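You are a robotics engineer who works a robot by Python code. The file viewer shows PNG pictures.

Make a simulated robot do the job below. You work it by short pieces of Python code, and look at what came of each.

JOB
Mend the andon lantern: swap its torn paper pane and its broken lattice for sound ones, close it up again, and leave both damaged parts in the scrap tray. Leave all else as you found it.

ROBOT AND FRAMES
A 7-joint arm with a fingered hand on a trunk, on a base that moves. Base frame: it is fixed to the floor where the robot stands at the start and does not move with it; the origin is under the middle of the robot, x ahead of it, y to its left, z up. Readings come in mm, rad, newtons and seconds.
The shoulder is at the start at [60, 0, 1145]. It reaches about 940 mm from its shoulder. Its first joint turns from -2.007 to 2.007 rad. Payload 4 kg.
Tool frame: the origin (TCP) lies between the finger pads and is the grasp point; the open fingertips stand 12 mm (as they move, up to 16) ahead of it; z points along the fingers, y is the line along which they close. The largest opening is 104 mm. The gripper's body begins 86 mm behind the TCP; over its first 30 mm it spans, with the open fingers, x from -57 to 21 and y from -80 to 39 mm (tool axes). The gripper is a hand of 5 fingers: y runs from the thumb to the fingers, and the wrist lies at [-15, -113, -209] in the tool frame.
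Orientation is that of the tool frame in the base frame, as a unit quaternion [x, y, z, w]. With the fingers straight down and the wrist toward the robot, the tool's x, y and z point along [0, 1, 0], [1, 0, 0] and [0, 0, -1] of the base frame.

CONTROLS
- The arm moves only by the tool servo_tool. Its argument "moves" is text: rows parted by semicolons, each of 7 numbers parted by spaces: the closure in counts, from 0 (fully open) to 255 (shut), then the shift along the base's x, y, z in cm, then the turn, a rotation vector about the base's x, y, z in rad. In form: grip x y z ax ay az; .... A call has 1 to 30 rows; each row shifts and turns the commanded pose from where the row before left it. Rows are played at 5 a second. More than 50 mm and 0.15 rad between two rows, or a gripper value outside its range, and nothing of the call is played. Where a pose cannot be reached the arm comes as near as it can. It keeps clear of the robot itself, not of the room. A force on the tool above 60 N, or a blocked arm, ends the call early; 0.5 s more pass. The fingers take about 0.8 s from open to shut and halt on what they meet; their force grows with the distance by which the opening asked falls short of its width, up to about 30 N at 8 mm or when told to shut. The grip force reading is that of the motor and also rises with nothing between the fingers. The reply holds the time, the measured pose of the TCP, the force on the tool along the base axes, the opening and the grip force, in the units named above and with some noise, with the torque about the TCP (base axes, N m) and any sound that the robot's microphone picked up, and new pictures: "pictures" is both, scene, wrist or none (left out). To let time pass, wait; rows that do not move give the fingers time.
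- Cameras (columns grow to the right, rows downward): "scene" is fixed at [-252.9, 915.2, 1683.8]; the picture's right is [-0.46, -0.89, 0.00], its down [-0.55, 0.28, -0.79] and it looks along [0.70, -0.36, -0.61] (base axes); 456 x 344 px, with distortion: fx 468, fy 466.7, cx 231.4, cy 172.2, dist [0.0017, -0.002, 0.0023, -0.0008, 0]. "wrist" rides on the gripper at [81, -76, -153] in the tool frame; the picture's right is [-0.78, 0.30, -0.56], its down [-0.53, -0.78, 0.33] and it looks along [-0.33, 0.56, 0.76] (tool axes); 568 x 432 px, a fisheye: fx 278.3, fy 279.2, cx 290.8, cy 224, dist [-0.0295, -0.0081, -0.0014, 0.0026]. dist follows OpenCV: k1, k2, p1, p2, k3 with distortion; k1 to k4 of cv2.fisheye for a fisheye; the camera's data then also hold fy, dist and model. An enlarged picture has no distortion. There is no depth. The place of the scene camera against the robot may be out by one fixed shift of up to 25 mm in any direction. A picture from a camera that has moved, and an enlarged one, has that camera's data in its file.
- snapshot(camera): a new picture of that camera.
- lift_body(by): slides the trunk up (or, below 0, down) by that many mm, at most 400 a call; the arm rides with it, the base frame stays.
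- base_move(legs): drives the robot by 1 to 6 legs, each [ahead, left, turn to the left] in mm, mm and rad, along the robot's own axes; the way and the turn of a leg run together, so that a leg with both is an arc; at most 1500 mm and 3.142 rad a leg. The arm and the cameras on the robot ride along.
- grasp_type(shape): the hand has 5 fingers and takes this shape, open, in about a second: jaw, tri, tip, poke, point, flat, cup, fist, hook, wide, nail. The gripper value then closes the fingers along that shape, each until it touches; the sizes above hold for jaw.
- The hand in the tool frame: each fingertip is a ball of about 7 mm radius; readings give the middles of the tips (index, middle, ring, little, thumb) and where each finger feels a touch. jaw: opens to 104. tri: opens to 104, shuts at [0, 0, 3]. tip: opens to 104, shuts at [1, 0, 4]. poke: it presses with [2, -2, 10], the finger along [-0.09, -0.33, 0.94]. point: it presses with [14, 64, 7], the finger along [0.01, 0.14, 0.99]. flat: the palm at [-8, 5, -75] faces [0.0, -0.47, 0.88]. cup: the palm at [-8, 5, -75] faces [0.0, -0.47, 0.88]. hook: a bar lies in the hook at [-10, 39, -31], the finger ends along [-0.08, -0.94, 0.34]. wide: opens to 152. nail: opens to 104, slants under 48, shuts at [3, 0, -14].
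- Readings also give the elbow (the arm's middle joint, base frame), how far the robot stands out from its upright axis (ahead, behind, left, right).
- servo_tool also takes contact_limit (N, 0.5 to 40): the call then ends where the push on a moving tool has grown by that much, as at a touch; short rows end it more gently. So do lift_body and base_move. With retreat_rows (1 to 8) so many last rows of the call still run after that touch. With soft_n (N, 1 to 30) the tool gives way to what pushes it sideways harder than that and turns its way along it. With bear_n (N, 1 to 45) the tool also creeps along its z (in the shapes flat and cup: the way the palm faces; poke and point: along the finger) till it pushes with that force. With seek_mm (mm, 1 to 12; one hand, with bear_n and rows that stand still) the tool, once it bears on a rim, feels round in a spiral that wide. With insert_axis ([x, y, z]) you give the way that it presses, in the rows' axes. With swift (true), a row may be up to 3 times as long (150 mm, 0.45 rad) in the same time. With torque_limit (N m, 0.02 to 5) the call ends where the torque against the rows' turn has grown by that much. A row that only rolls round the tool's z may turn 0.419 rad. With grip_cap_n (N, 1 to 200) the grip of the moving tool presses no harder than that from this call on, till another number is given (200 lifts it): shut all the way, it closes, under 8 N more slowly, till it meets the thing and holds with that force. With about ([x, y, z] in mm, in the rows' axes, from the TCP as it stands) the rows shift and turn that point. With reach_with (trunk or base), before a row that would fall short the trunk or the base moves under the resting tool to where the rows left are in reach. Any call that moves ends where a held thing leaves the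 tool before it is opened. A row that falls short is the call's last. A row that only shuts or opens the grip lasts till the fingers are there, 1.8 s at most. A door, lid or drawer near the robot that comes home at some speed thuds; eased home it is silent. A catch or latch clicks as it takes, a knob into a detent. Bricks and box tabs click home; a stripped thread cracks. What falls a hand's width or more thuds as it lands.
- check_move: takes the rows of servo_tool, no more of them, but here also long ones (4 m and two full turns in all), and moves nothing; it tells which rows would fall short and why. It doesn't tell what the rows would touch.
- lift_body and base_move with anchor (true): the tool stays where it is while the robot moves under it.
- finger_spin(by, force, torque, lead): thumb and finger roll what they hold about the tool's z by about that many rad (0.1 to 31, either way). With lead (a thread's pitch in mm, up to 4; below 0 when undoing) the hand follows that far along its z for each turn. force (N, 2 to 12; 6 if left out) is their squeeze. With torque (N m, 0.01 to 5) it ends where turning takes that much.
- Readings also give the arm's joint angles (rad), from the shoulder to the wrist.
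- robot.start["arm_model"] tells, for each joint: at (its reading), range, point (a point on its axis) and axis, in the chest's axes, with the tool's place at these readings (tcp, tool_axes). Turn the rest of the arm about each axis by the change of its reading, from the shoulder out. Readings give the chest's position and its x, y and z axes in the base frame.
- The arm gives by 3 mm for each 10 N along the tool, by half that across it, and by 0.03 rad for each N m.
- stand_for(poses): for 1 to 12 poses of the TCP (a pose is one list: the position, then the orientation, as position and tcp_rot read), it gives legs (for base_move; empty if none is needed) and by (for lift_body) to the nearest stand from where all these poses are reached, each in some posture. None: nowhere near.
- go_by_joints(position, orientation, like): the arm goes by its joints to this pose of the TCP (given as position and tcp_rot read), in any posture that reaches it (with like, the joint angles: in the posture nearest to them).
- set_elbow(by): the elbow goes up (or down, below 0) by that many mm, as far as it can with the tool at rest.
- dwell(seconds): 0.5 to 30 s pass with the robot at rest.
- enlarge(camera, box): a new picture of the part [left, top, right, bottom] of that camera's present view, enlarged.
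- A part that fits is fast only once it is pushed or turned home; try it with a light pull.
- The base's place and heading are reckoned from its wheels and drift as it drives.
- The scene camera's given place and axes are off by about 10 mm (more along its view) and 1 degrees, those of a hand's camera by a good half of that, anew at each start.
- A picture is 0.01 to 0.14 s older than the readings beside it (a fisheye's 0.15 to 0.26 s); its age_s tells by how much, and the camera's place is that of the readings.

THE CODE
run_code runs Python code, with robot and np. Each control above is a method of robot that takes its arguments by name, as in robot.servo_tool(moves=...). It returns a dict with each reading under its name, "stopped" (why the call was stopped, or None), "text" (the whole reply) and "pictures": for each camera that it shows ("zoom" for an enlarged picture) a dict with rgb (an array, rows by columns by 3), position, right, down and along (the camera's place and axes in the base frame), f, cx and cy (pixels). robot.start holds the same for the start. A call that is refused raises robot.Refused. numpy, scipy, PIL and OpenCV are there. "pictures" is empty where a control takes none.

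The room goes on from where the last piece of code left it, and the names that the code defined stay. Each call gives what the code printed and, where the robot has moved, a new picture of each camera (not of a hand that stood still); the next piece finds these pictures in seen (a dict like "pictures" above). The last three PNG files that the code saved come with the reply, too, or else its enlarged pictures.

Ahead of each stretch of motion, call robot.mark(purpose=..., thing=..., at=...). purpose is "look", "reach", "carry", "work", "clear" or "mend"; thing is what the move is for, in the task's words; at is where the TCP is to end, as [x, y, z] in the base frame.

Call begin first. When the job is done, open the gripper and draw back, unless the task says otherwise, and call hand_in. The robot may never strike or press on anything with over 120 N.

Request:
begin()

```text
The code runs in /workdir/runs/start0.
time_s: 0.0
position: [170.9, 527.2, 1106.1]
tcp_rot: [0.707, 0.707, -0.001, 0.001]
ft_force: [0.0, -1.0, -0.5]
wrist_torque: [0.01, -0.01, -0.04]
grip_width: 103.8
finger_force: 0.0
shape: jaw
fingertips: [[5.8, 57.4, 2.9], [-11.0, 59.1, 3.8], [-27.8, 58.7, 0.6], [-42.5, 56.4, -18.6], [-0.5, -59.3, 1.9]]
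joint angles: [-1.639, 0.552, -0.094, 1.393, -0.632, 1.257, 1.778]
elbow: [49.7, 184.2, 1444.6]
trunk travel left (down, up): [-725.0, 265.0]
robot x, y, heading: [-1.0, 0.7, -0.003]
stands out: [276.0, 276.0, 558.0, 276.0]
chest position: [-0.4, 3.4, 1144.1]
chest axes: [[1.0, 0.0, 0.0], [0.0, 1.0, -0.0023], [0.0, 0.0023, 1.0]]
at 0 s; pictures: scene, wrist
```

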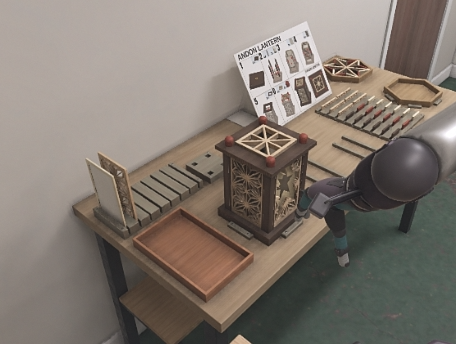

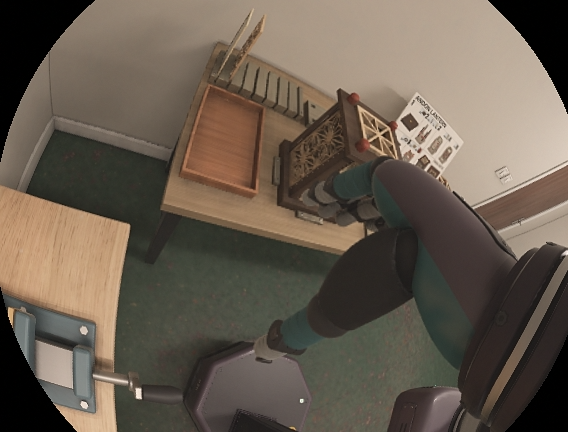

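```python
print(robot.start.keys())
print(robot.start['arm_model'])
from PIL import Image
for k,v in robot.start['pictures'].items():
    print(k,{a:b for a,b in v.items() if a!='rgb'})
r=robot.enlarge(camera='scene',box=[225,15,345,125])
print(r['text'])
r=robot.enlarge(camera='scene',box=[205,110,325,250])
r=robot.enlarge(camera='scene',box=[70,135,230,255])
```

```text
dict_keys(['stopped', 'text', 'time_s', 'position', 'tcp_rot', 'ft_force', 'wrist_torque', 'grip_width', 'finger_force', 'shape', 'fingertips', 'joint angles', 'elbow', 'trunk travel left (down, up)', 'robot x, y, heading', 'stands out', 'chest position', 'chest axes', 'pictures', 'arm_model'])
{'at': [-1.63886, 0.55187, -0.09355, 1.39295, -0.63163, 1.25734, 1.77849], 'range': [[-1.95477, 1.95477], [-0.31416, 2.70526], [-2.56563, 2.56563], [0.03491, 2.6529], [-2.86234, 2.86234], [-2.00713, 2.00713], [-3.00197, 3.00197]], 'point': [[60.0, -2.4, -99.9], [60.0, -2.7, 0.1], [56.2, 52.1, 89.6], [47.5, 179.7, 298.6], [50.7, 284.1, 258.1], [57.6, 506.0, 172.2], [99.7, 506.2, 116.3]], 'axis': [[0.0, 0.0023, -1.0], [-0.9977, -0.0679, -0.0002], [-0.0357, 0.5212, 0.8527], [-0.9987, 0.0118, -0.049], [0.0287, 0.9321, -0.361], [-0.7816, -0.2042, -0.5894], [0.6016, 0.0029, -0.7988]], 'slides': [False, False, False, False, False, False, False], 'tcp': [171.0, 521.8, -37.0], 'tool_axes': [[-0.0001, 1.0, 0.0036], [1.0, 0.0001, -0.0003], [-0.0003, 0.0036, -1.0]]}
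scene {'position': array([-252.9,  915.2, 1683.8]), 'right': array([-0.4573, -0.8893,  0.    ]), 'down': array([-0.5455,  0.2805, -0.7897]), 'along': array([ 0.7023, -0.3612, -0.6134]), 'f': 468.0, 'cx': 231.4, 'cy': 172.2, 'fy': 466.7, 'dist': array([ 0.0017, -0.002 ,  0.0023, -0.0008,  0.    ]), 'model': 'radial', 'age_s': 0.1}
wrist {'position': array([  94.8,  609. , 1258.6]), 'right': array([ 0.2964, -0.7754,  0.5577]), 'down': array([-0.776 , -0.536 , -0.3327]), 'along': array([ 0.5569, -0.3341, -0.7605]), 'f': 278.3, 'cx': 290.8, 'cy': 224.0, 'fy': 279.2, 'dist': array([-0.0295, -0.0081, -0.0014,  0.0026]), 'model': 'fisheye', 'age_s': 0.239}
3.13 times; it has an f, cx and cy of its own
at 0 s; pictures: 002_zoom.png, 003_zoom.png, 004_zoom.png
```

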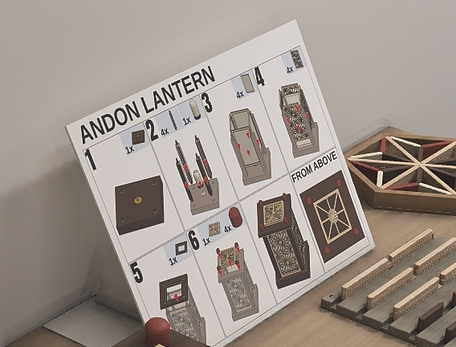

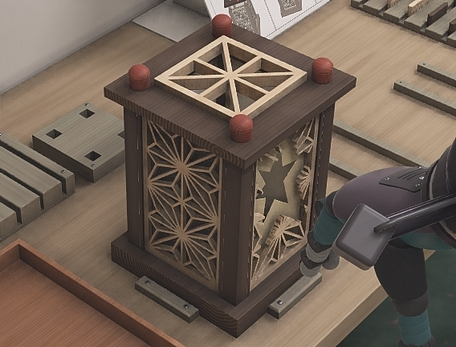

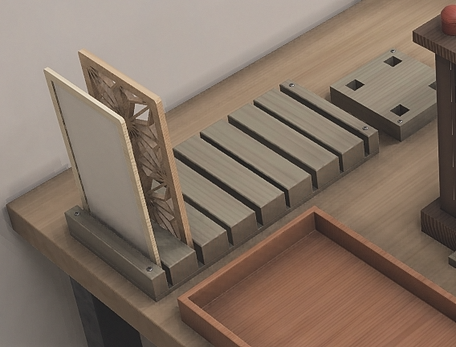

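```python
r=robot.enlarge(camera='scene',box=[236,35,296,95])
r=robot.enlarge(camera='scene',box=[275,20,335,85])
r=robot.enlarge(camera='scene',box=[255,70,335,130])
```

```text
at 0 s; pictures: 005_zoom.png, 006_zoom.png, 007_zoom.png
```

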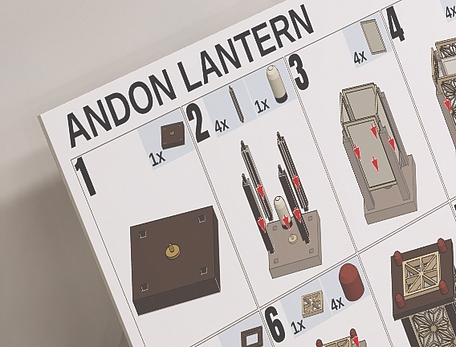

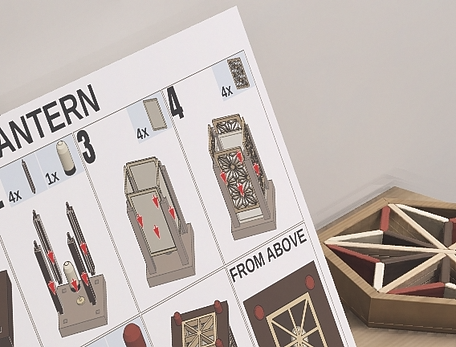

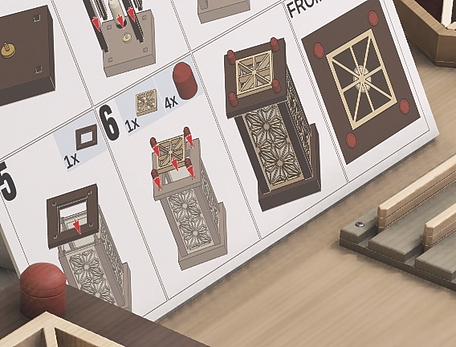

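```python
r=robot.enlarge(camera='wrist',box=[385,85,475,185])
r=robot.enlarge(camera='wrist',box=[270,80,410,230])
r=robot.enlarge(camera='wrist',box=[180,0,330,130])
```

```text
at 0 s; pictures: 008_zoom.png, 009_zoom.png, 010_zoom.png
```

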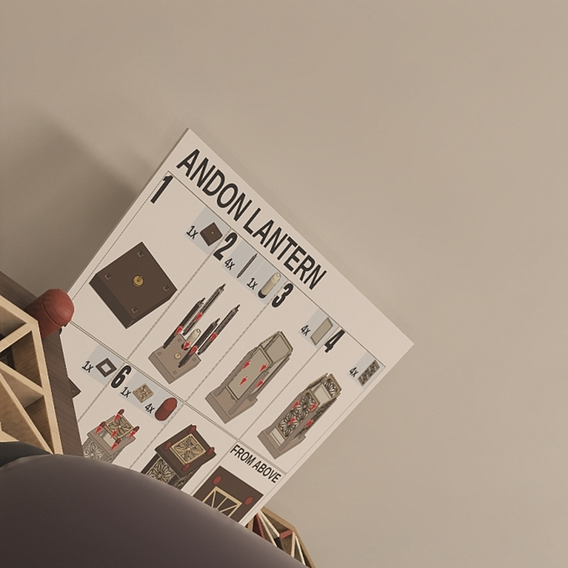

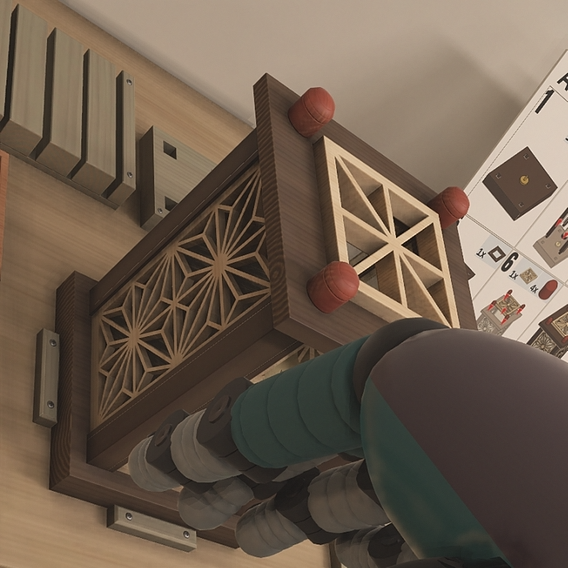

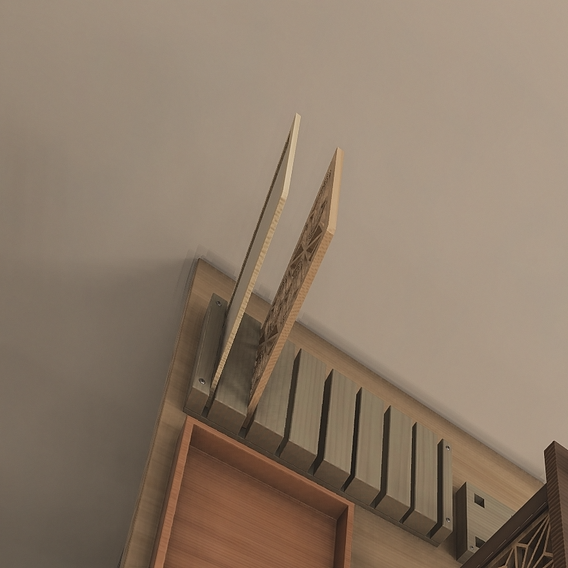

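```python
import cv2, numpy as np
from PIL import Image, ImageDraw
from scipy.spatial.transform import Rotation as Rot
np.set_printoptions(precision=3,suppress=True,linewidth=160)
def cam_R(p): return np.array([p['right'],p['down'],p['along']],float)
def Kmat(p): return np.array([[p['f'],0,p['cx']],[0,p.get('fy',p['f']),p['cy']],[0,0,1]],float)
def ray(p,uv):
    uv=np.array(uv,float).reshape(-1,1,2)
    m=p.get('model',None)
    if m=='fisheye': n=cv2.fisheye.undistortPoints(uv,Kmat(p),np.array(p['dist'],float).reshape(4,1))
    elif m=='radial': n=cv2.undistortPoints(uv,Kmat(p),np.array(p['dist'],float))
    else: n=cv2.undistortPoints(uv,Kmat(p),None)
    n=n.reshape(-1,2); d=np.c_[n,np.ones(len(n))]@cam_R(p)
    d/=np.linalg.norm(d,axis=1)[:,None]
    return d[0] if len(d)==1 else d
def proj(p,X):
    X=np.array(X,float).reshape(-1,3); c=(X-np.array(p['position']))@cam_R(p).T
    m=p.get('model',None)
    if m=='fisheye':
        r=np.hypot(c[:,0],c[:,1]); th=np.arctan2(r,c[:,2]); k=p['dist']
        td=th*(1+k[0]*th**2+k[1]*th**4+k[2]*th**6+k[3]*th**8)
        u=np.c_[p['f']*td*c[:,0]/r+p['cx'],p['fy']*td*c[:,1]/r+p['cy']]
    elif m=='radial': u=cv2.projectPoints(c,np.zeros(3),np.zeros(3),Kmat(p),np.array(p['dist'],float))[0].reshape(-1,2)
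    else: u=np.c_[p['f']*c[:,0]/c[:,2]+p['cx'],p.get('fy',p['f'])*c[:,1]/c[:,2]+p['cy']]
    return u[0] if len(u)==1 else u
def onz(p,uv,z):
    d=ray(p,uv); o=np.array(p['position']); 
    return o+d*((z-o[2])/d[...,2])[...,None]
def tri(*obs):
    A=np.zeros((3,3));b=np.zeros(3);L=[]
    for p,uv in obs:
        d=ray(p,uv);o=np.array(p['position']);M=np.eye(3)-np.outer(d,d);A+=M;b+=M@o;L.append((o,M))
    X=np.linalg.solve(A,b)
    return X,[round(float(np.linalg.norm(M@(X-o))),1) for o,M in L]
Z={}
def zoom(name,cam,box):
    r=robot.enlarge(camera=cam,box=[int(b) for b in box]); Z[name]=r['pictures']['zoom']; return Z[name]
def show(p,fn='v.png',s=2,grid=50,pts=None,crop=None,lines=None,gam=1.0):
    im=Image.fromarray((255*(p['rgb']/255.)**gam).astype(np.uint8)); 
    x0,y0,x1,y1=crop if crop else (0,0,im.width,im.height)
    im=im.crop((x0,y0,x1,y1)).resize((int((x1-x0)*s),int((y1-y0)*s)),Image.BICUBIC); d=ImageDraw.Draw(im)
    T=lambda u:((u[0]+.5-x0)*s,(u[1]+.5-y0)*s)
    if grid:
        for x in range((x0//grid+1)*grid,x1,grid):
            d.text((T((x,0))[0]+2,0),str(x),fill=(0,255,255))
            for y in range((y0//grid+1)*grid,y1,grid):
                a,b=T((x,y)); d.line([a-3,b,a+3,b],fill=(0,255,255)); d.line([a,b-3,a,b+3],fill=(0,255,255))
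        for y in range((y0//grid+1)*grid,y1,grid): d.text((0,T((0,y))[1]),str(y),fill=(0,255,255))
    if pts is not None:
        for u in np.array(proj(p,pts)).reshape(-1,2):
            a,b=T(u); d.ellipse([a-2,b-2,a+2,b+2],outline=(0,255,0))
    if lines is not None:
        for L in lines:
            L=np.array(L,float); Q=np.concatenate([np.linspace(L[i],L[i+1],8) for i in range(len(L)-1)])
            d.line([T(u) for u in proj(p,Q)],fill=(0,255,0))
    im.save(fn)
S0=robot.start['pictures']['scene'];W0=robot.start['pictures']['wrist']
a=zoom('s_top','scene',[212,110,312,186]); print({k:v for k,v in a.items() if k!='rgb'})
b=zoom('w_top','wrist',[325,80,410,165]); print({k:v for k,v in b.items() if k!='rgb'})
c=zoom('s_bot','scene',[212,175,312,251])
show(a,'a.png');show(b,'b.png',s=1.6);show(c,'c.png',gam=0.7)
```

```text
{'position': array([-252.9,  915.2, 1683.8]), 'right': array([-0.457, -0.889,  0.   ]), 'down': array([-0.545,  0.281, -0.79 ]), 'along': array([ 0.702, -0.361, -0.613]), 'f': 2125.7, 'cx': 88.8, 'cy': 283.8, 'age_s': 0.1}
{'position': array([  94.8,  609. , 1258.6]), 'right': array([ 0.296, -0.775,  0.558]), 'down': array([-0.776, -0.536, -0.333]), 'along': array([ 0.557, -0.334, -0.76 ]), 'f': 1394.0, 'cx': -164.6, 'cy': 868.8, 'age_s': 0.239}
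at 0 s; pictures: a.png, b.png, c.png
```

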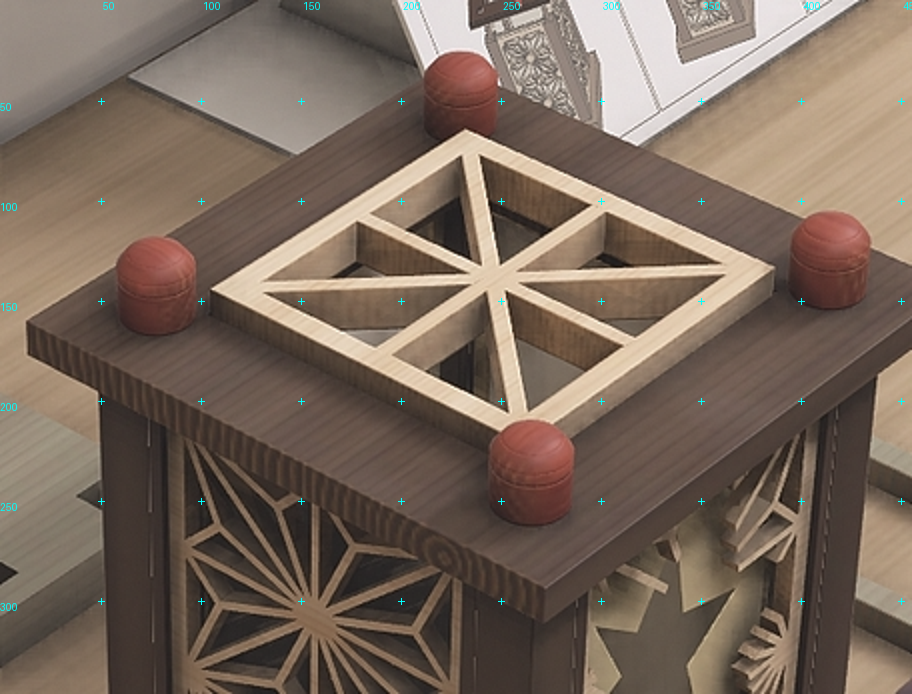

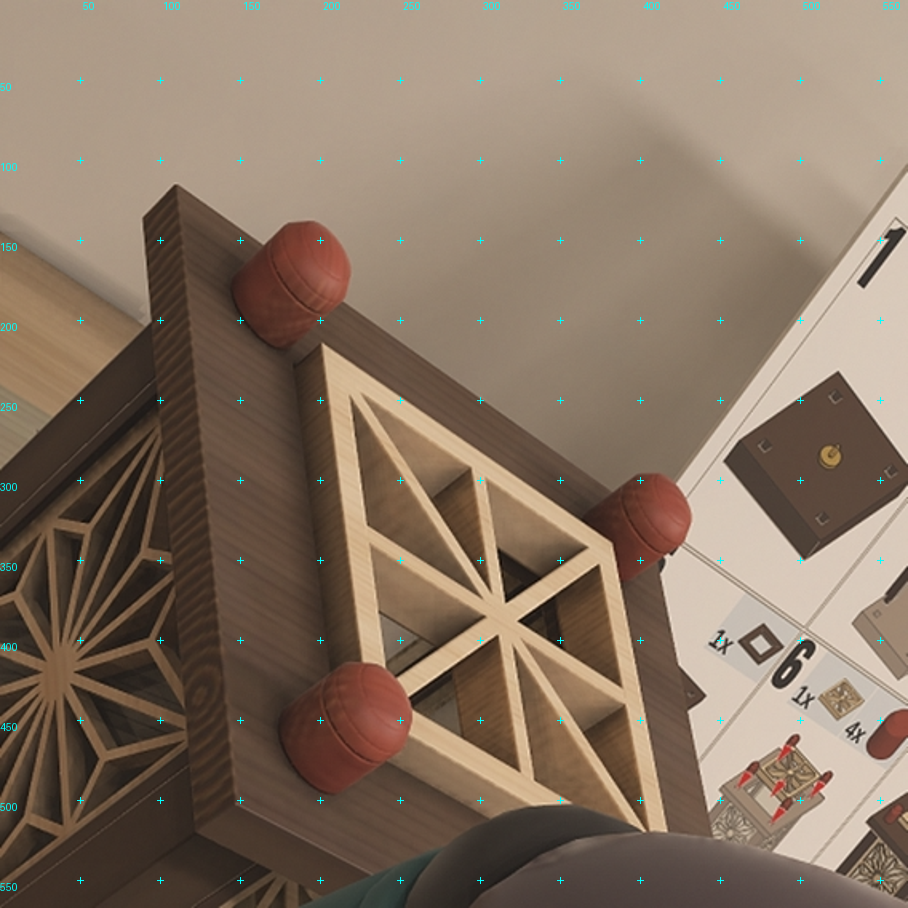

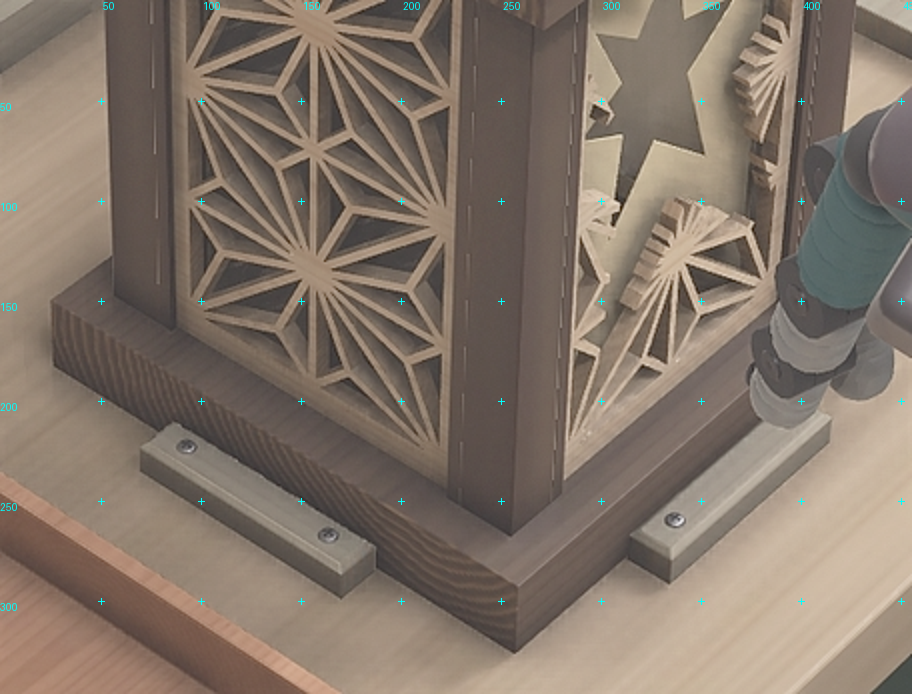

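```python
D=lambda x,y,s:(x/s-.5,y/s-.5)
a,b,c=Z['s_top'],Z['w_top'],Z['s_bot']
for n,u,v in [('frame FL',(27,321),(177,185)),('frame NL',(546,588),(236,803)),('frameFL low',(28,354),(143,219)),('frameNL low',(546,622),(196,832)),('lat FL',(211,290),(324,343)),('lat FR',(465,129),(612,545)),('lat c',(493,278),(502,618))]:
    print(n,*tri((a,D(*u,2)),(b,D(*v,1.6))))
d=zoom('s_rack','scene',[72,145,182,245]); e=zoom('w_rack','wrist',[200,0,300,100]); f=zoom('w_bot','wrist',[245,130,345,230])
show(d,'a.png');show(e,'b.png',s=1.6);show(f,'c.png',s=1.6,gam=0.7)
```

```text
frame FL [ 633.995  506.379 1013.256] [0.1, 0.1]
frame NL [ 454.456  448.583 1021.599] [1.8, 1.8]
frameFL low [ 633.282  506.731 1002.541] [0.0, 0.0]
frameNL low [ 451.394  449.945 1013.069] [1.9, 1.9]
lat FL [ 612.285  460.472 1021.984] [0.4, 0.4]
lat FR [ 658.528  353.63  1017.248] [2.1, 2.1]
lat c [ 582.082  389.409 1021.039] [2.2, 2.2]
at 0 s; pictures: a.png, b.png, c.png
```

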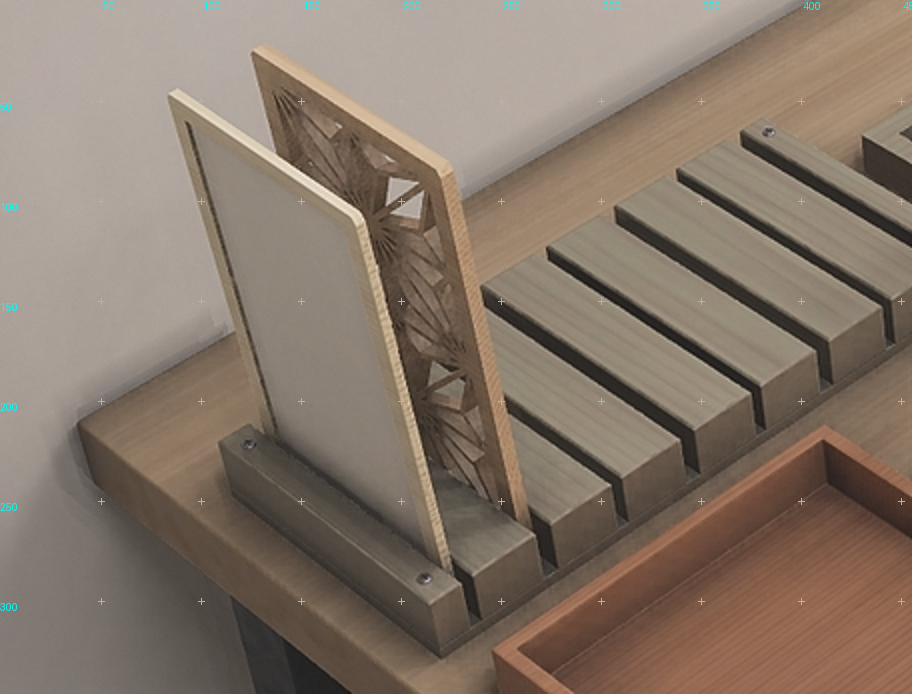

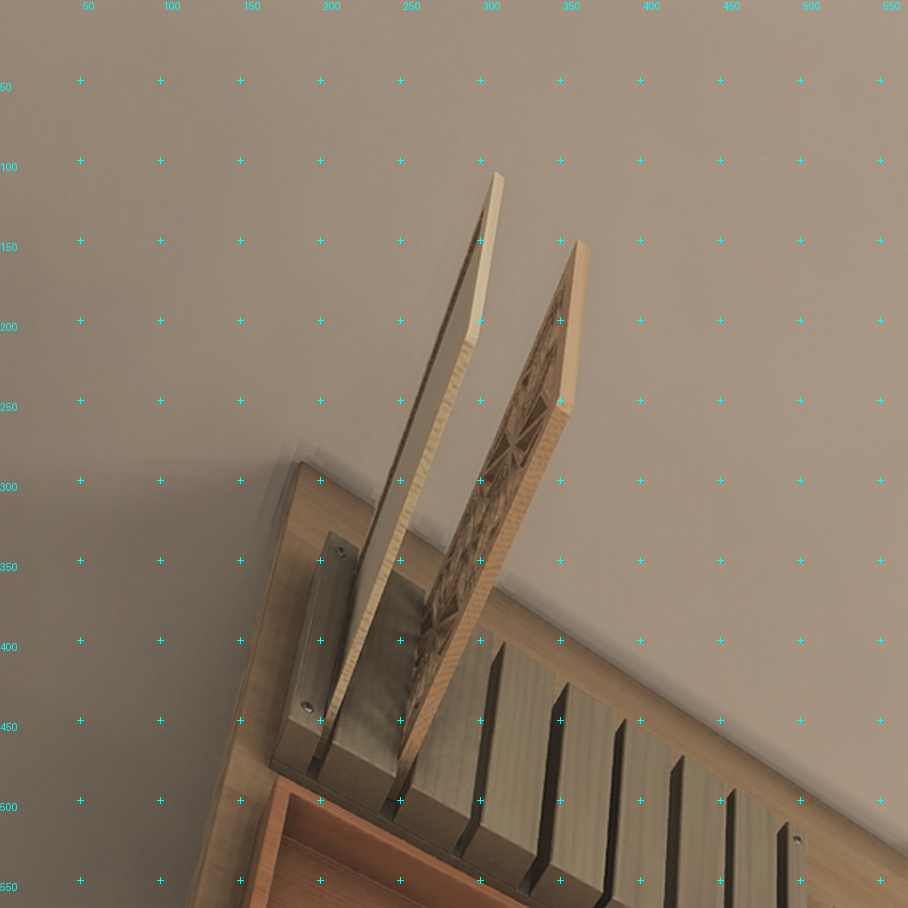

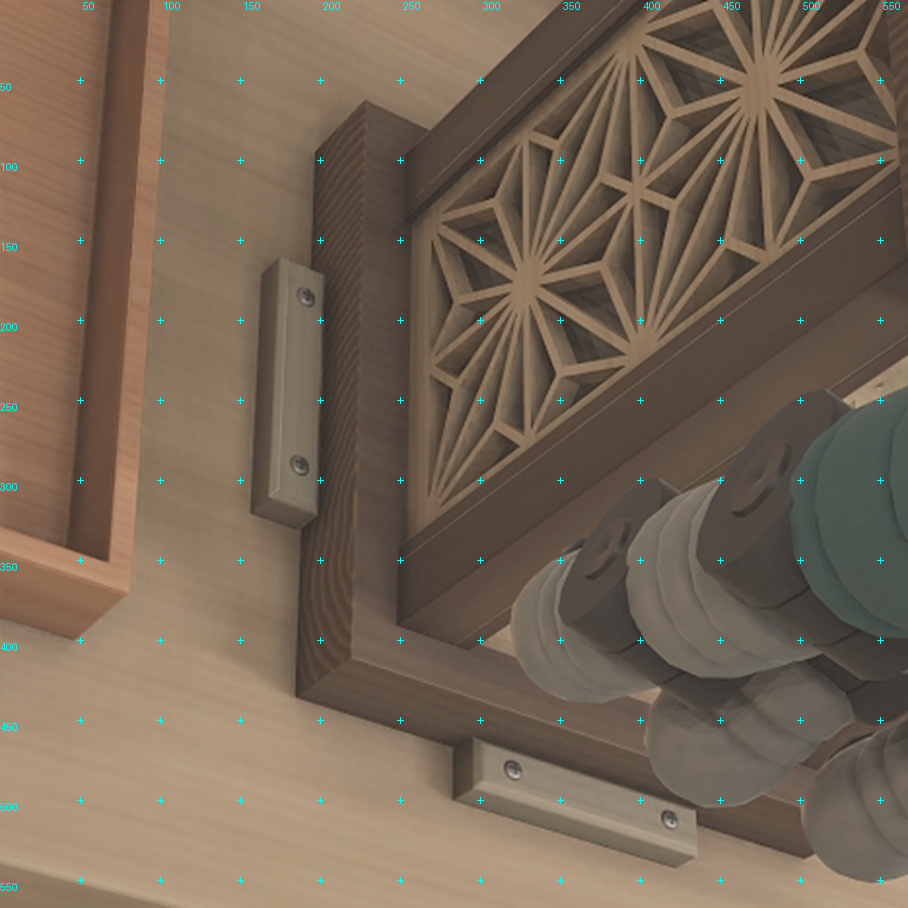

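```python
d,e,f=Z['s_rack'],Z['w_rack'],Z['w_bot']
M=[]
for n,u,v in [('screwL1',(187,447),(306,296)),('screwL2',(328,535),(300,465)),('screwN1',(676,520),(513,770)),('base NL bot',(517,654),(296,697)),('base NL top',(518,586),(351,657)),('base FL top',(51,302),(366,100)),('post NL bot',(511,537),(398,624))]:
    print(n,*tri((c,D(*u,2)),(f,D(*v,1.6)))); M.append((n,c,D(*u,2),f,D(*v,1.6)))
for n,u,v in [('rack s1',(249,444),(340,551)),('rack s2',(425,579),(307,707)),('rack s3',(768,132),(798,840)),('table corner',(78,424),(302,461)),('pane far top',(172,92),(499,174)),('pane near top',(357,214),(472,338)),('lat far top',(257,49),(583,243)),('lat near top',(444,167),(565,405)),('tray corner',(493,652),(281,777))]:
    print(n,*tri((d,D(*u,2)),(e,D(*v,1.6)))); M.append((n,d,D(*u,2),e,D(*v,1.6)))
for n,u,v in [('frame FL',(27,321),(177,185)),('frame NL',(546,588),(236,803)),('frameFL low',(28,354),(143,219)),('frameNL low',(546,622),(196,832)),('lat FL',(211,290),(324,343)),('lat FR',(465,129),(612,545)),('lat c',(493,278),(502,618))]:
    M.append((n,a,D(*u,2),b,D(*v,1.6)))
show(S0,'a.png',s=2.5);show(W0,'b.png',s=2)
```

```text
screwL1 [545.051 501.787 815.117] [2.6, 2.6]
screwL2 [491.492 484.958 819.753] [2.9, 2.9]
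screwN1 [411.543 424.097 868.877] [2.8, 2.8]
base NL bot [430.517 460.47  818.356] [4.1, 4.1]
base NL top [429.545 461.469 845.308] [3.2, 3.2]
base FL top [610.95  513.272 823.171] [2.3, 2.3]
post NL bot [442.507 455.813 849.646] [3.0, 3.0]
rack s1 [779.866 803.924 808.386] [5.4, 5.4]
rack s2 [673.117 763.953 808.014] [5.1, 5.1]
rack s3 [864.977 546.201 815.967] [2.0, 2.0]
table corner [863.471 860.056 777.124] [6.7, 6.7]
pane far top [789.095 800.128 975.161] [4.6, 4.6]
pane near top [686.285 760.034 972.816] [2.9, 2.9]
lat far top [801.054 764.856 975.6  ] [4.4, 4.4]
lat near top [696.747 724.537 974.462] [3.1, 3.1]
tray corner [628.871 751.915 803.935] [5.7, 5.7]
at 0 s; pictures: a.png, b.png
```

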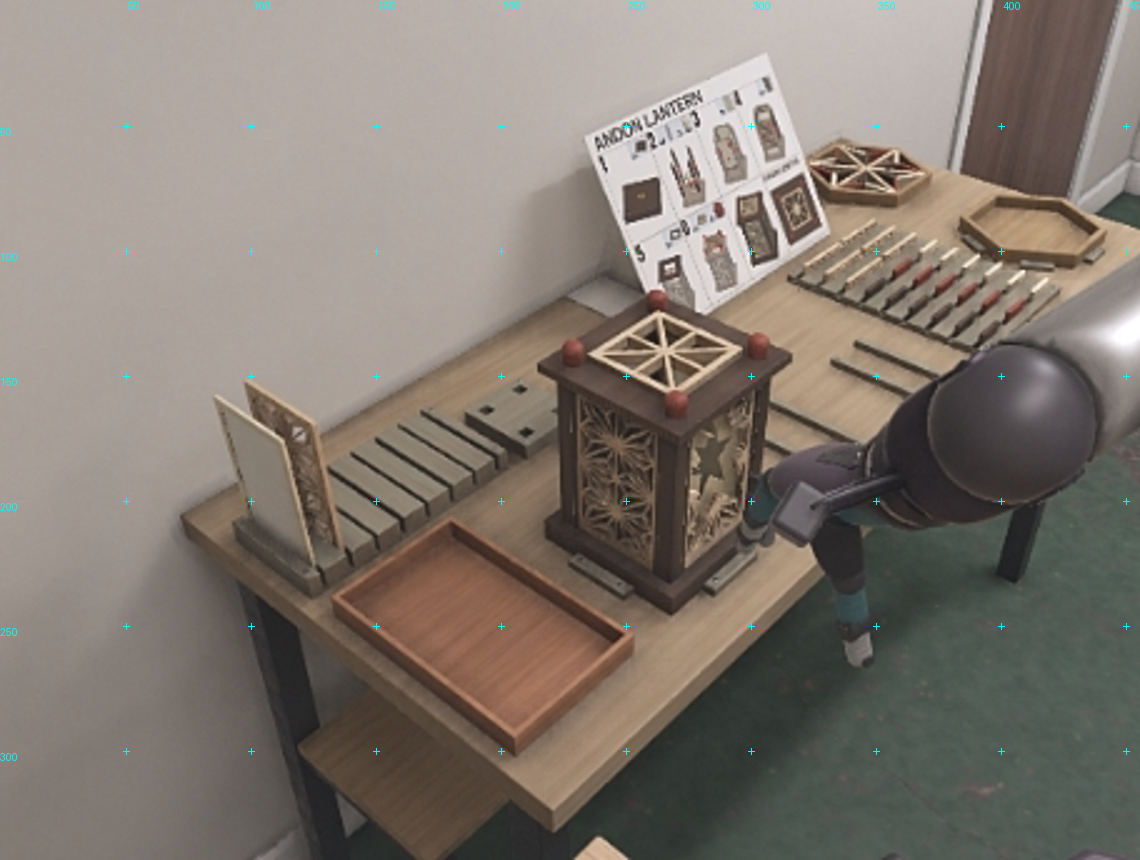

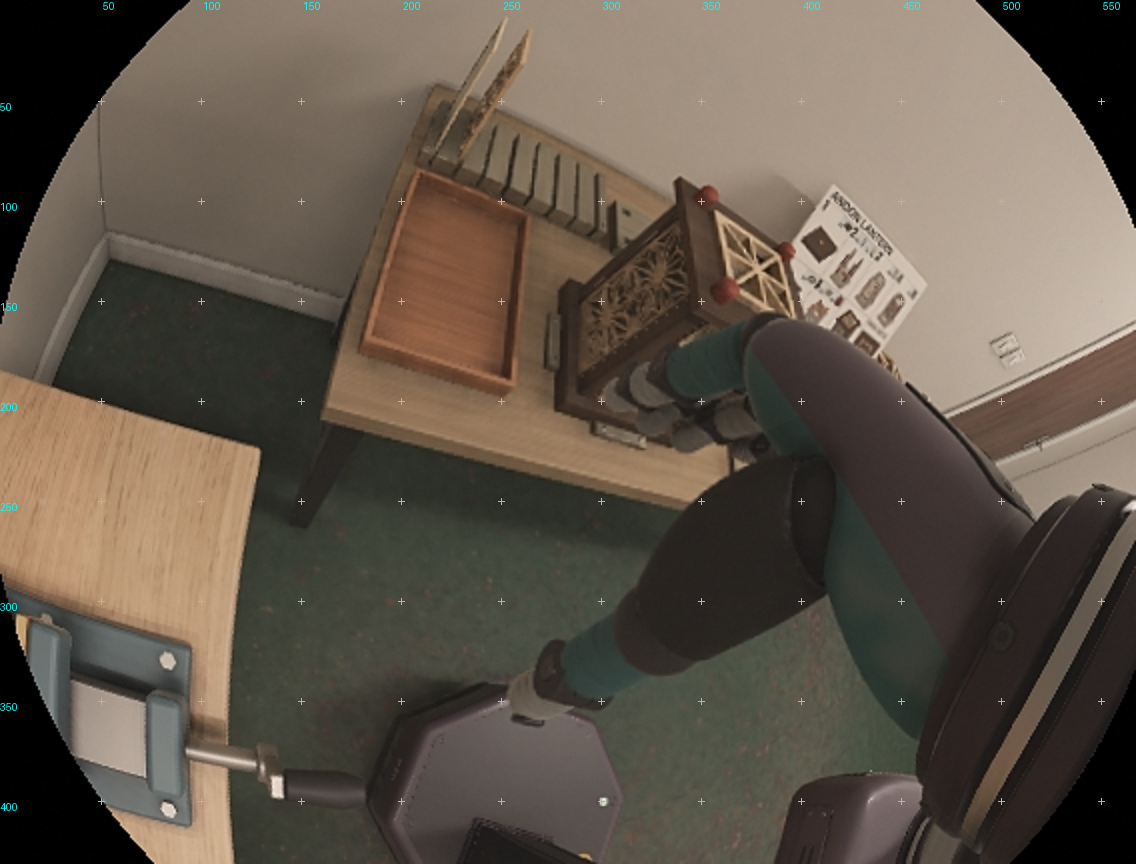

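```python
zt=795
for n,u,z in [('table NL',(553,811),zt),('table FL',(180,517),zt),('table near edge2',(870,530),zt),('tray NL',(515,738),zt+25),('tray NR',(634,636),zt+25),('tray FR',(451,519),zt+25),('tray FL',(333,599),zt+25),('bench',(597,837),zt),('rail1',(770,405),zt+8),('rail0',(765,445),zt+8),('rail2',(834,359),zt+8),('rail3',(857,342),zt+8),('base NL',(672,613),zt)]:
    print(n,onz(S0,D(*u,2.5),z))
print()
for n,u,z in [('table NL',(323,409),zt),('table FL',(434,84),zt),('table near edge2',(700,498),zt),('bench',(260,449),zt),('bench2',(233,850),zt),('bench3',(10,375),zt),('handle',(365,793),zt+50),('handle',(365,793),zt+100),('vise',(190,750),zt+50),('leg',(298,525),0),('base l',(368,800),250),('base f',(490,685),250),('base r',(622,795),250)]:
    print(n,onz(W0,D(*u,2),z))
print(tri((S0,D(597,837,2.5)),(W0,D(260,449,2))),tri((S0,D(553,811,2.5)),(W0,D(323,409,2))))
g=zoom('s_right','scene',[290,90,430,200]);show(g,'a.png')
g=zoom('s_low','scene',[100,250,300,344]);show(g,'b.png')
```

```text
table NL [294.83  659.618 795.   ]
table FL [831.798 865.689 795.   ]
table near edge2 [457.069 185.262 795.   ]
tray NL [362.787 663.906 820.   ]
tray NR [420.37  508.999 820.   ]
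tray FR [661.581 603.728 820.   ]
tray FL [604.033 756.109 820.   ]
bench [254.669 637.441 795.   ]
rail1 [694.8   157.096 803.   ]
rail0 [629.861 209.12  803.   ]
rail2 [741.753  21.77  803.   ]
rail3 [760.869 -31.346 803.   ]
base NL [449.507 446.893 795.   ]

table NL [307.332 655.511 795.   ]
table FL [840.855 853.489 795.   ]
table near edge2 [476.011 229.476 795.   ]
bench [242.441 683.087 795.   ]
bench2 [-76.574 562.284 795.   ]
bench3 [145.521 944.456 795.   ]
handle [ 33.497 491.28  845.   ]
handle [ 40.908 505.511 895.   ]
vise [  1.214 620.314 845.   ]
leg [395.063 639.55    0.   ]
base l [-65.675 312.071 250.   ]
base f [242.382 171.298 250.   ]
base r [ 112.845 -222.639  250.   ]
(array([209.776, 666.557, 882.672]), [5.1, 5.1]) (array([310.742, 655.537, 777.302]), [4.6, 4.6])
at 0 s; pictures: a.png, b.png
```

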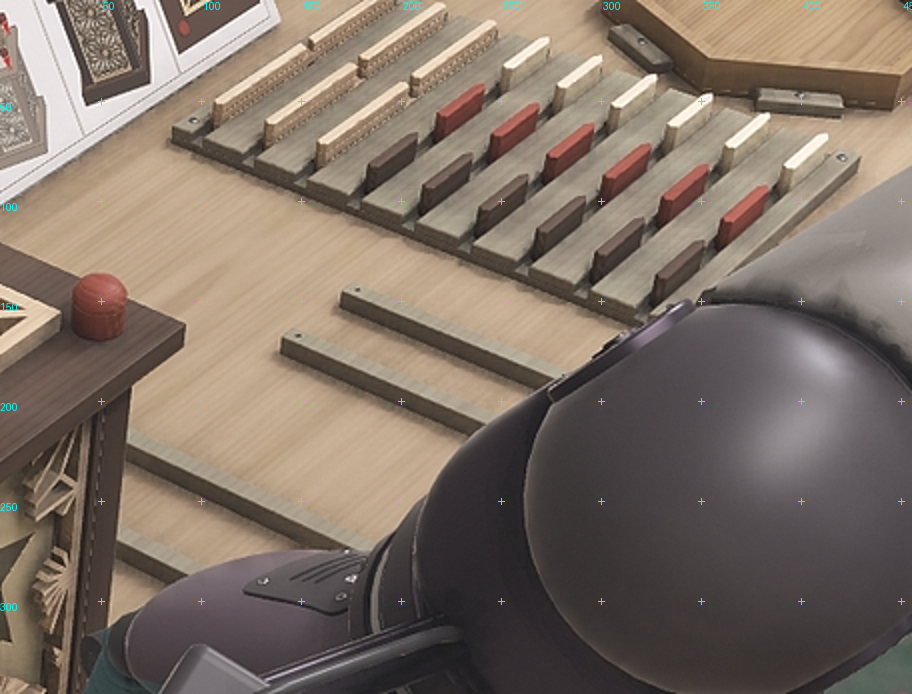

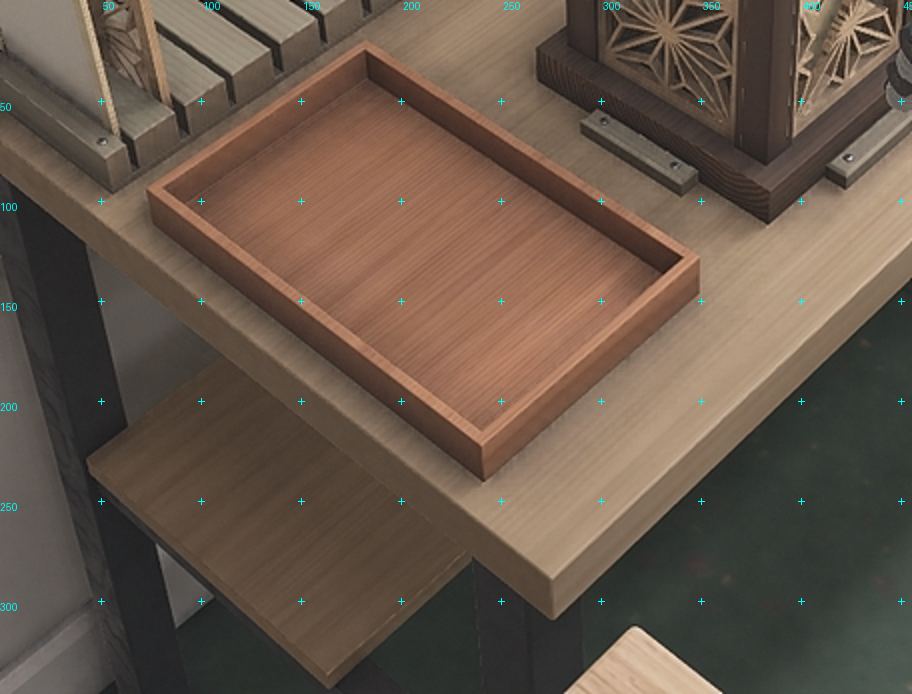

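```python
AM=robot.start['arm_model']
q0=np.array(AM['at']);AX=np.array(AM['axis']);AX/=np.linalg.norm(AX,axis=1)[:,None];PT=np.array(AM['point']);RG=np.array(AM['range'])
def fk(q):
    R=np.eye(3);t=np.zeros(3);pts=[]
    for i in range(7):
        pts.append(R@PT[i]+t)
        Ri=Rot.from_rotvec(AX[i]*(q[i]-q0[i])).as_matrix()
        t=R@(PT[i]-Ri@PT[i])+t; R=R@Ri
    return R@np.array(AM['tcp'])+t, R@np.array(AM['tool_axes']).T, np.array(pts)
print(fk(q0)[:2]); print(fk(np.zeros(7)))
TH=np.radians(21)
U=np.array([np.cos(TH),np.sin(TH),0]);V=np.array([-np.sin(TH),np.cos(TH),0]);Zv=np.array([0,0,1.])
def Rtool(y,z):
    z=np.array(z,float);z/=np.linalg.norm(z);y=np.array(y,float);y=y-z*(y@z);y/=np.linalg.norm(y)
    return Rot.from_matrix(np.array([np.cross(y,z),y,z]).T)
def T(u,v,z): return u*U+v*V+z*Zv
def pose(p,R): return [float(x) for x in p]+[float(x) for x in R.as_quat()]
Ru=Rtool(U,-Zv);Rv=Rtool(V,-Zv)
th=np.radians(22);Rtray=Rtool(Zv,U*np.cos(th)-Zv*np.sin(th))
P=[pose(T(607,169,1000),Ru),pose(T(607,169,1210),Ru),pose(T(968,465,965),Rv),pose(T(968,465,1010),Rv),pose(T(661,407,864),Rtray),pose(T(600,-270,815),Ru),pose(T(560,-60,815),Ru)]
r=robot.stand_for(poses=P);print(r['text'])
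```

```text
(array([171. , 521.8, -37. ]), array([[-0.   ,  1.   , -0.   ],
       [ 1.   ,  0.   ,  0.004],
       [ 0.004, -0.   , -1.   ]]))
(array([ 95.337,  10.304, 935.616]), array([[-0.   , -0.799,  0.602],
       [ 1.   , -0.001, -0.002],
       [ 0.002,  0.602,  0.799]]), array([[ 60.   ,  -2.4  , -99.9  ],
       [ 59.93 ,  -2.625,   0.1  ],
       [ 60.025,  -2.81 , 105.113],
       [ 59.926,  -3.4  , 350.14 ],
       [ 59.993,  -3.628, 462.166],
       [ 60.018,  -4.228, 700.211],
       [ 60.025,  -4.381, 770.191]]))
legs: None
by: None
at 0 s; pictures: scene, wrist
```

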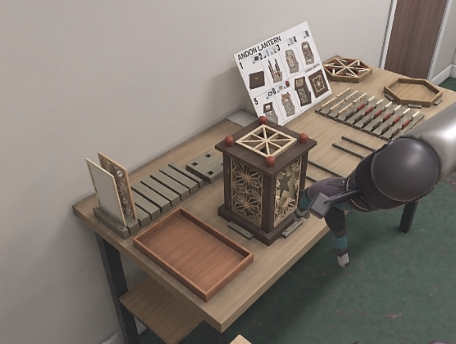

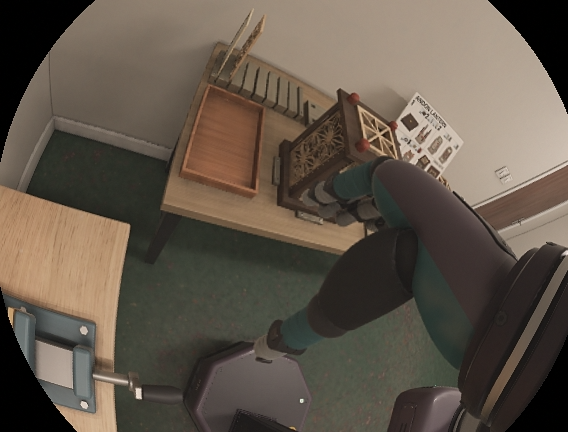

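```python
ST={'p':np.array(robot.start['position']),'R':Rot.from_quat(robot.start['tcp_rot'])}
def rows_to(p0,R0,targets,grip=0):
    out=[]
    for p,R in targets:
        d=(np.array(p)-p0)/10; a=(R*R0.inv()).as_rotvec()
        out.append(' '.join([str(grip)]+['%.3f'%x for x in d]+['%.4f'%x for x in a])); p0=np.array(p);R0=R
    return '; '.join(out)
def loc(ru,rv,u,v,z,y,zz,dz=0):
    return (np.array([u-ru,v-rv,z-dz]),Rtool(y,zz))
X=np.array([1.,0,0]);Y=np.array([0,1.,0])
def test(ru,rv,L,dz=0):
    tg=[loc(ru,rv,*l,dz=dz) for l in L]
    r=robot.check_move(moves=rows_to(ST['p'],ST['R'],tg)); print((ru,rv,dz),r['text'].split('\n')[:6]); return r
tz=X*np.cos(th)-Zv*np.sin(th)
L=[(669,169,1150,X,-Zv),(669,169,1020,Y,-Zv),(607,169,1050,-X+0.01*Y,-Zv),(607,169,1000,-X+0.01*Y,-Zv),(607,169,1210,-X+0.01*Y,-Zv),(968,465,1050,Y,-Zv),(968,465,965,Y,-Zv)]
r=test(265,185,L); print(r.keys())
L=[(669,169,1150,X,-Zv),(669,169,1020,X,-Zv),(607,169,1000,X,-Zv),(607,169,1210,X,-Zv),(968,465,1050,Y,-Zv),(968,465,965,Y,-Zv)]
r=test(265,185,L)
g=zoom('w_rob','wrist',[60,290,500,432]);show(g,'a.png',gam=0.7)
```

```text
(265, 185, 0) ['would fall short: row 5 (row 5: joint 6 at its end (1 is at the shoulder); short by 5.0 mm and 0.0 rad; another posture of the arm reaches the last pose; with reach_with the robot looks for a place from which the rows are in reach)', 'fingertips at the last pose, as now bent (base frame): [[697.0, 337.0, 962.0], [714.0, 338.0, 961.0], [731.0, 338.0, 965.0], [746.0, 336.0, 984.0], [703.0, 220.0, 963.0]]']
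dict_keys(['stopped', 'text', 'would fall short', 'fingertips at the last pose, as now bent (base frame)', 'pictures'])
(265, 185, 0) ['every row is in reach', 'fingertips at the last pose, as now bent (base frame): [[697.0, 337.0, 962.0], [714.0, 338.0, 961.0], [731.0, 338.0, 965.0], [746.0, 336.0, 984.0], [703.0, 220.0, 963.0]]']
at 0 s; pictures: scene, wrist, a.png
```

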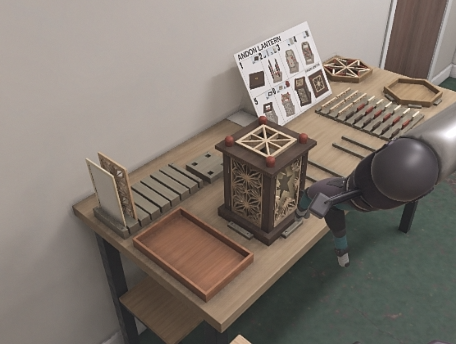

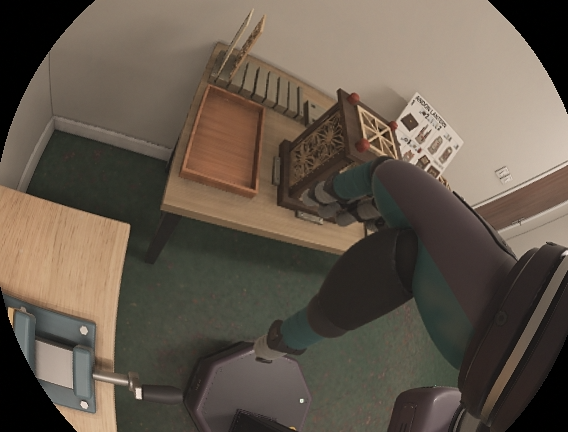

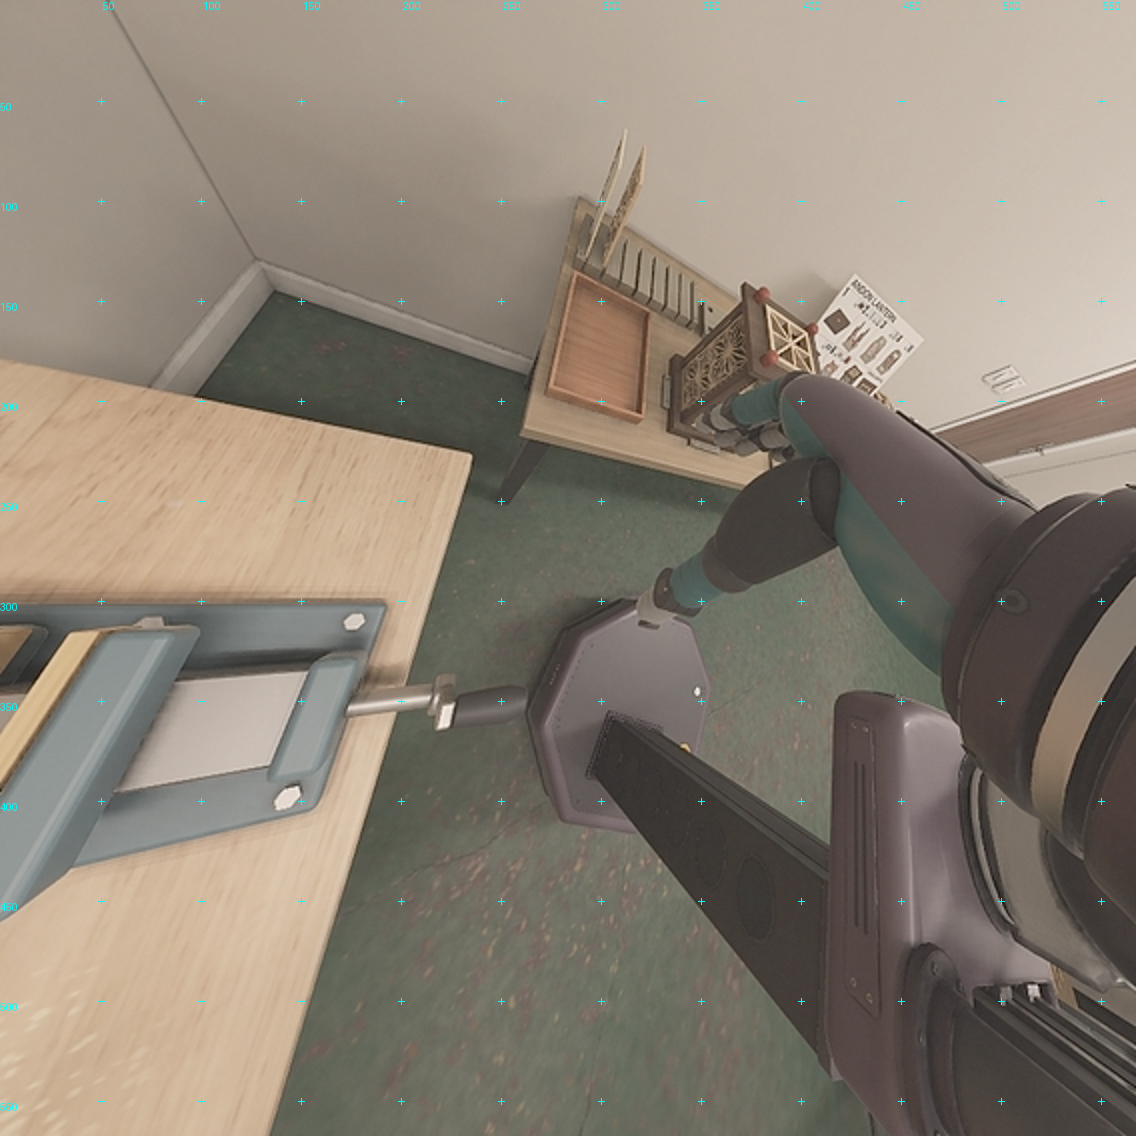

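```python
from scipy.spatial.transform import Slerp
from scipy.interpolate import PchipInterpolator
ST['grip']=0; ST['cp']=ST['p'].copy(); ST['cR']=ST['R']; LOG=[]
def upd(r,cmd=None):
    ST['p']=np.array(r['position'],float);ST['R']=Rot.from_quat(r['tcp_rot']);ST['r']=r
    if cmd is None or r['stopped']: ST['cp']=ST['p'].copy();ST['cR']=ST['R']
    else: ST['cp'],ST['cR']=cmd
    LOG.append({k:v for k,v in r.items() if k!='pictures'})
    return r
def uvz(p): p=np.array(p,float); return np.stack([p@U,p@V,p[...,2]],-1)
def brief(r):
    print('t',r['time_s'],'stop',r['stopped'],'uvz',uvz(r['position']),'err',uvz(ST['p']-ST['cp']),(ST['R']*ST['cR'].inv()).as_rotvec(),'F',uvz(r['ft_force']),'Tq',uvz(r['wrist_torque']),'w',r['grip_width'],'ff',r['finger_force'],'q',r['joint angles'],'chest',r['chest position'])
    ex={k:v for k,v in r.items() if k not in robot.start}
    if ex: print(ex)
def plan(wps,step=40,astep=0.12,ease=True,rad=25,p0=None,R0=None,nmin=2):
    # wps: list of (p,R); rounded corners, eased ends
    P=[ST['cp'] if p0 is None else p0]+[np.array(w[0],float) for w in wps];Rs=[ST['cR'] if R0 is None else R0]+[w[1] for w in wps]
    L=[max(np.linalg.norm(P[i+1]-P[i]),(Rs[i+1]*Rs[i].inv()).magnitude()*step/astep,1e-3) for i in range(len(P)-1)]
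    s=np.r_[0,np.cumsum(L)];sl=Slerp(s,Rot.concatenate(Rs));P=np.array(P)
    lin=lambda t:np.array([np.interp(t,s,P[:,k]) for k in range(3)])
    def at(t):
        for i in range(1,len(s)-1):
            r_=min(rad,L[i-1]/2,L[i]/2)
            if abs(t-s[i])<r_:
                w=(t-s[i]+r_)/(2*r_); return (1-w)**2*lin(s[i]-r_)+2*w*(1-w)*P[i]+w*w*lin(s[i]+r_)
        return lin(t)
    n=nmin
    while True:
        w=np.ones(n)
        if ease:
            for k,f in enumerate([0.35,0.7]):
                if n>2*k: w[k]=min(w[k],f); w[n-1-k]=min(w[n-1-k],f)
        d=w/w.sum()*s[-1]
        if d.max()<=step: break
        n+=1
    ts=np.minimum(np.cumsum(d),s[-1])
    return [(at(t),sl(t)) for t in ts]
def mkrows(tg,grips):
    out=[];p0=ST['cp'];R0=ST['cR']
    for (p,R),g in zip(tg,grips):
        d=(np.array(p)-p0)/10; a=(R*R0.inv()).as_rotvec()
        out.append(' '.join(['%d'%round(g)]+['%.4f'%x for x in d]+['%.5f'%x for x in a])); p0=np.array(p);R0=R
    return '; '.join(out)
def go(wps,grip=None,hold=0,check=False,step=40,astep=0.12,ease=True,rad=25,gspan=(0,1),pictures='none',**kw):
    tg=plan(wps,step,astep,ease,rad); n=len(tg)
    g1=ST['grip'] if grip is None else grip
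    gs=[ST['grip']+(g1-ST['grip'])*np.clip(((i+1)/n-gspan[0])/(gspan[1]-gspan[0]),0,1) for i in range(n)]
    tg+= [tg[-1]]*hold; gs+=[g1]*hold
    if check:
        r=robot.check_move(moves=mkrows(tg[:30],gs[:30])); print(len(tg),'rows:',r['text'].split('\n')[0]); return r
    while tg:
        r=robot.servo_tool(moves=mkrows(tg[:30],gs[:30]),pictures=pictures,**kw); ST['grip']=gs[:30][-1]
        upd(r,tg[:30][-1]); brief(r)
        if r['stopped']: break
        tg=tg[30:];gs=gs[30:]
    return r
def snap(name,cam='wrist'):
    r=robot.snapshot(camera=cam); Z[name]=r['pictures'][cam]; Z[name]['tcp']=(ST['p'].copy(),ST['R']); return Z[name]
def zoom(name,cam,box):
    r=robot.enlarge(camera=cam,box=[int(round(b)) for b in box]); Z[name]=r['pictures']['zoom']; Z[name]['tcp']=(ST['p'].copy(),ST['R']); Z[name]['cam']=cam; return Z[name]
def yaw(a): return Rtool(U*np.cos(np.radians(a))+V*np.sin(np.radians(a)),-Zv)
for k in Z: Z[k]['tcp']=(ST['p'].copy(),ST['R']); Z[k]['cam']='scene' if k[0]=='s' else 'wrist'
robot.mark(purpose='reach',thing='top lattice of the lantern',at=list(T(510,300,1125)))
r=go([(T(510,300,1125),yaw(-10))])
w=snap('w1');show(w,'a.png')
```

```text
t 2.8 stop None uvz [ 506.489  299.268 1124.7  ] err [-3.511 -0.732 -0.3  ] [ 0.     0.    -0.002] F [0.201 0.244 0.   ] Tq [ 0.004  0.009 -0.02 ] w 103.8 ff 0.1 q [-1.234, 0.417, -0.133, 1.539, -0.604, 0.869, 1.257] chest [1.6, 3.2, 1144.9]
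{"joints allow a turn about the tool's z of": [1.571, -2.967]}
at 3 s; pictures: scene, wrist, a.png
```

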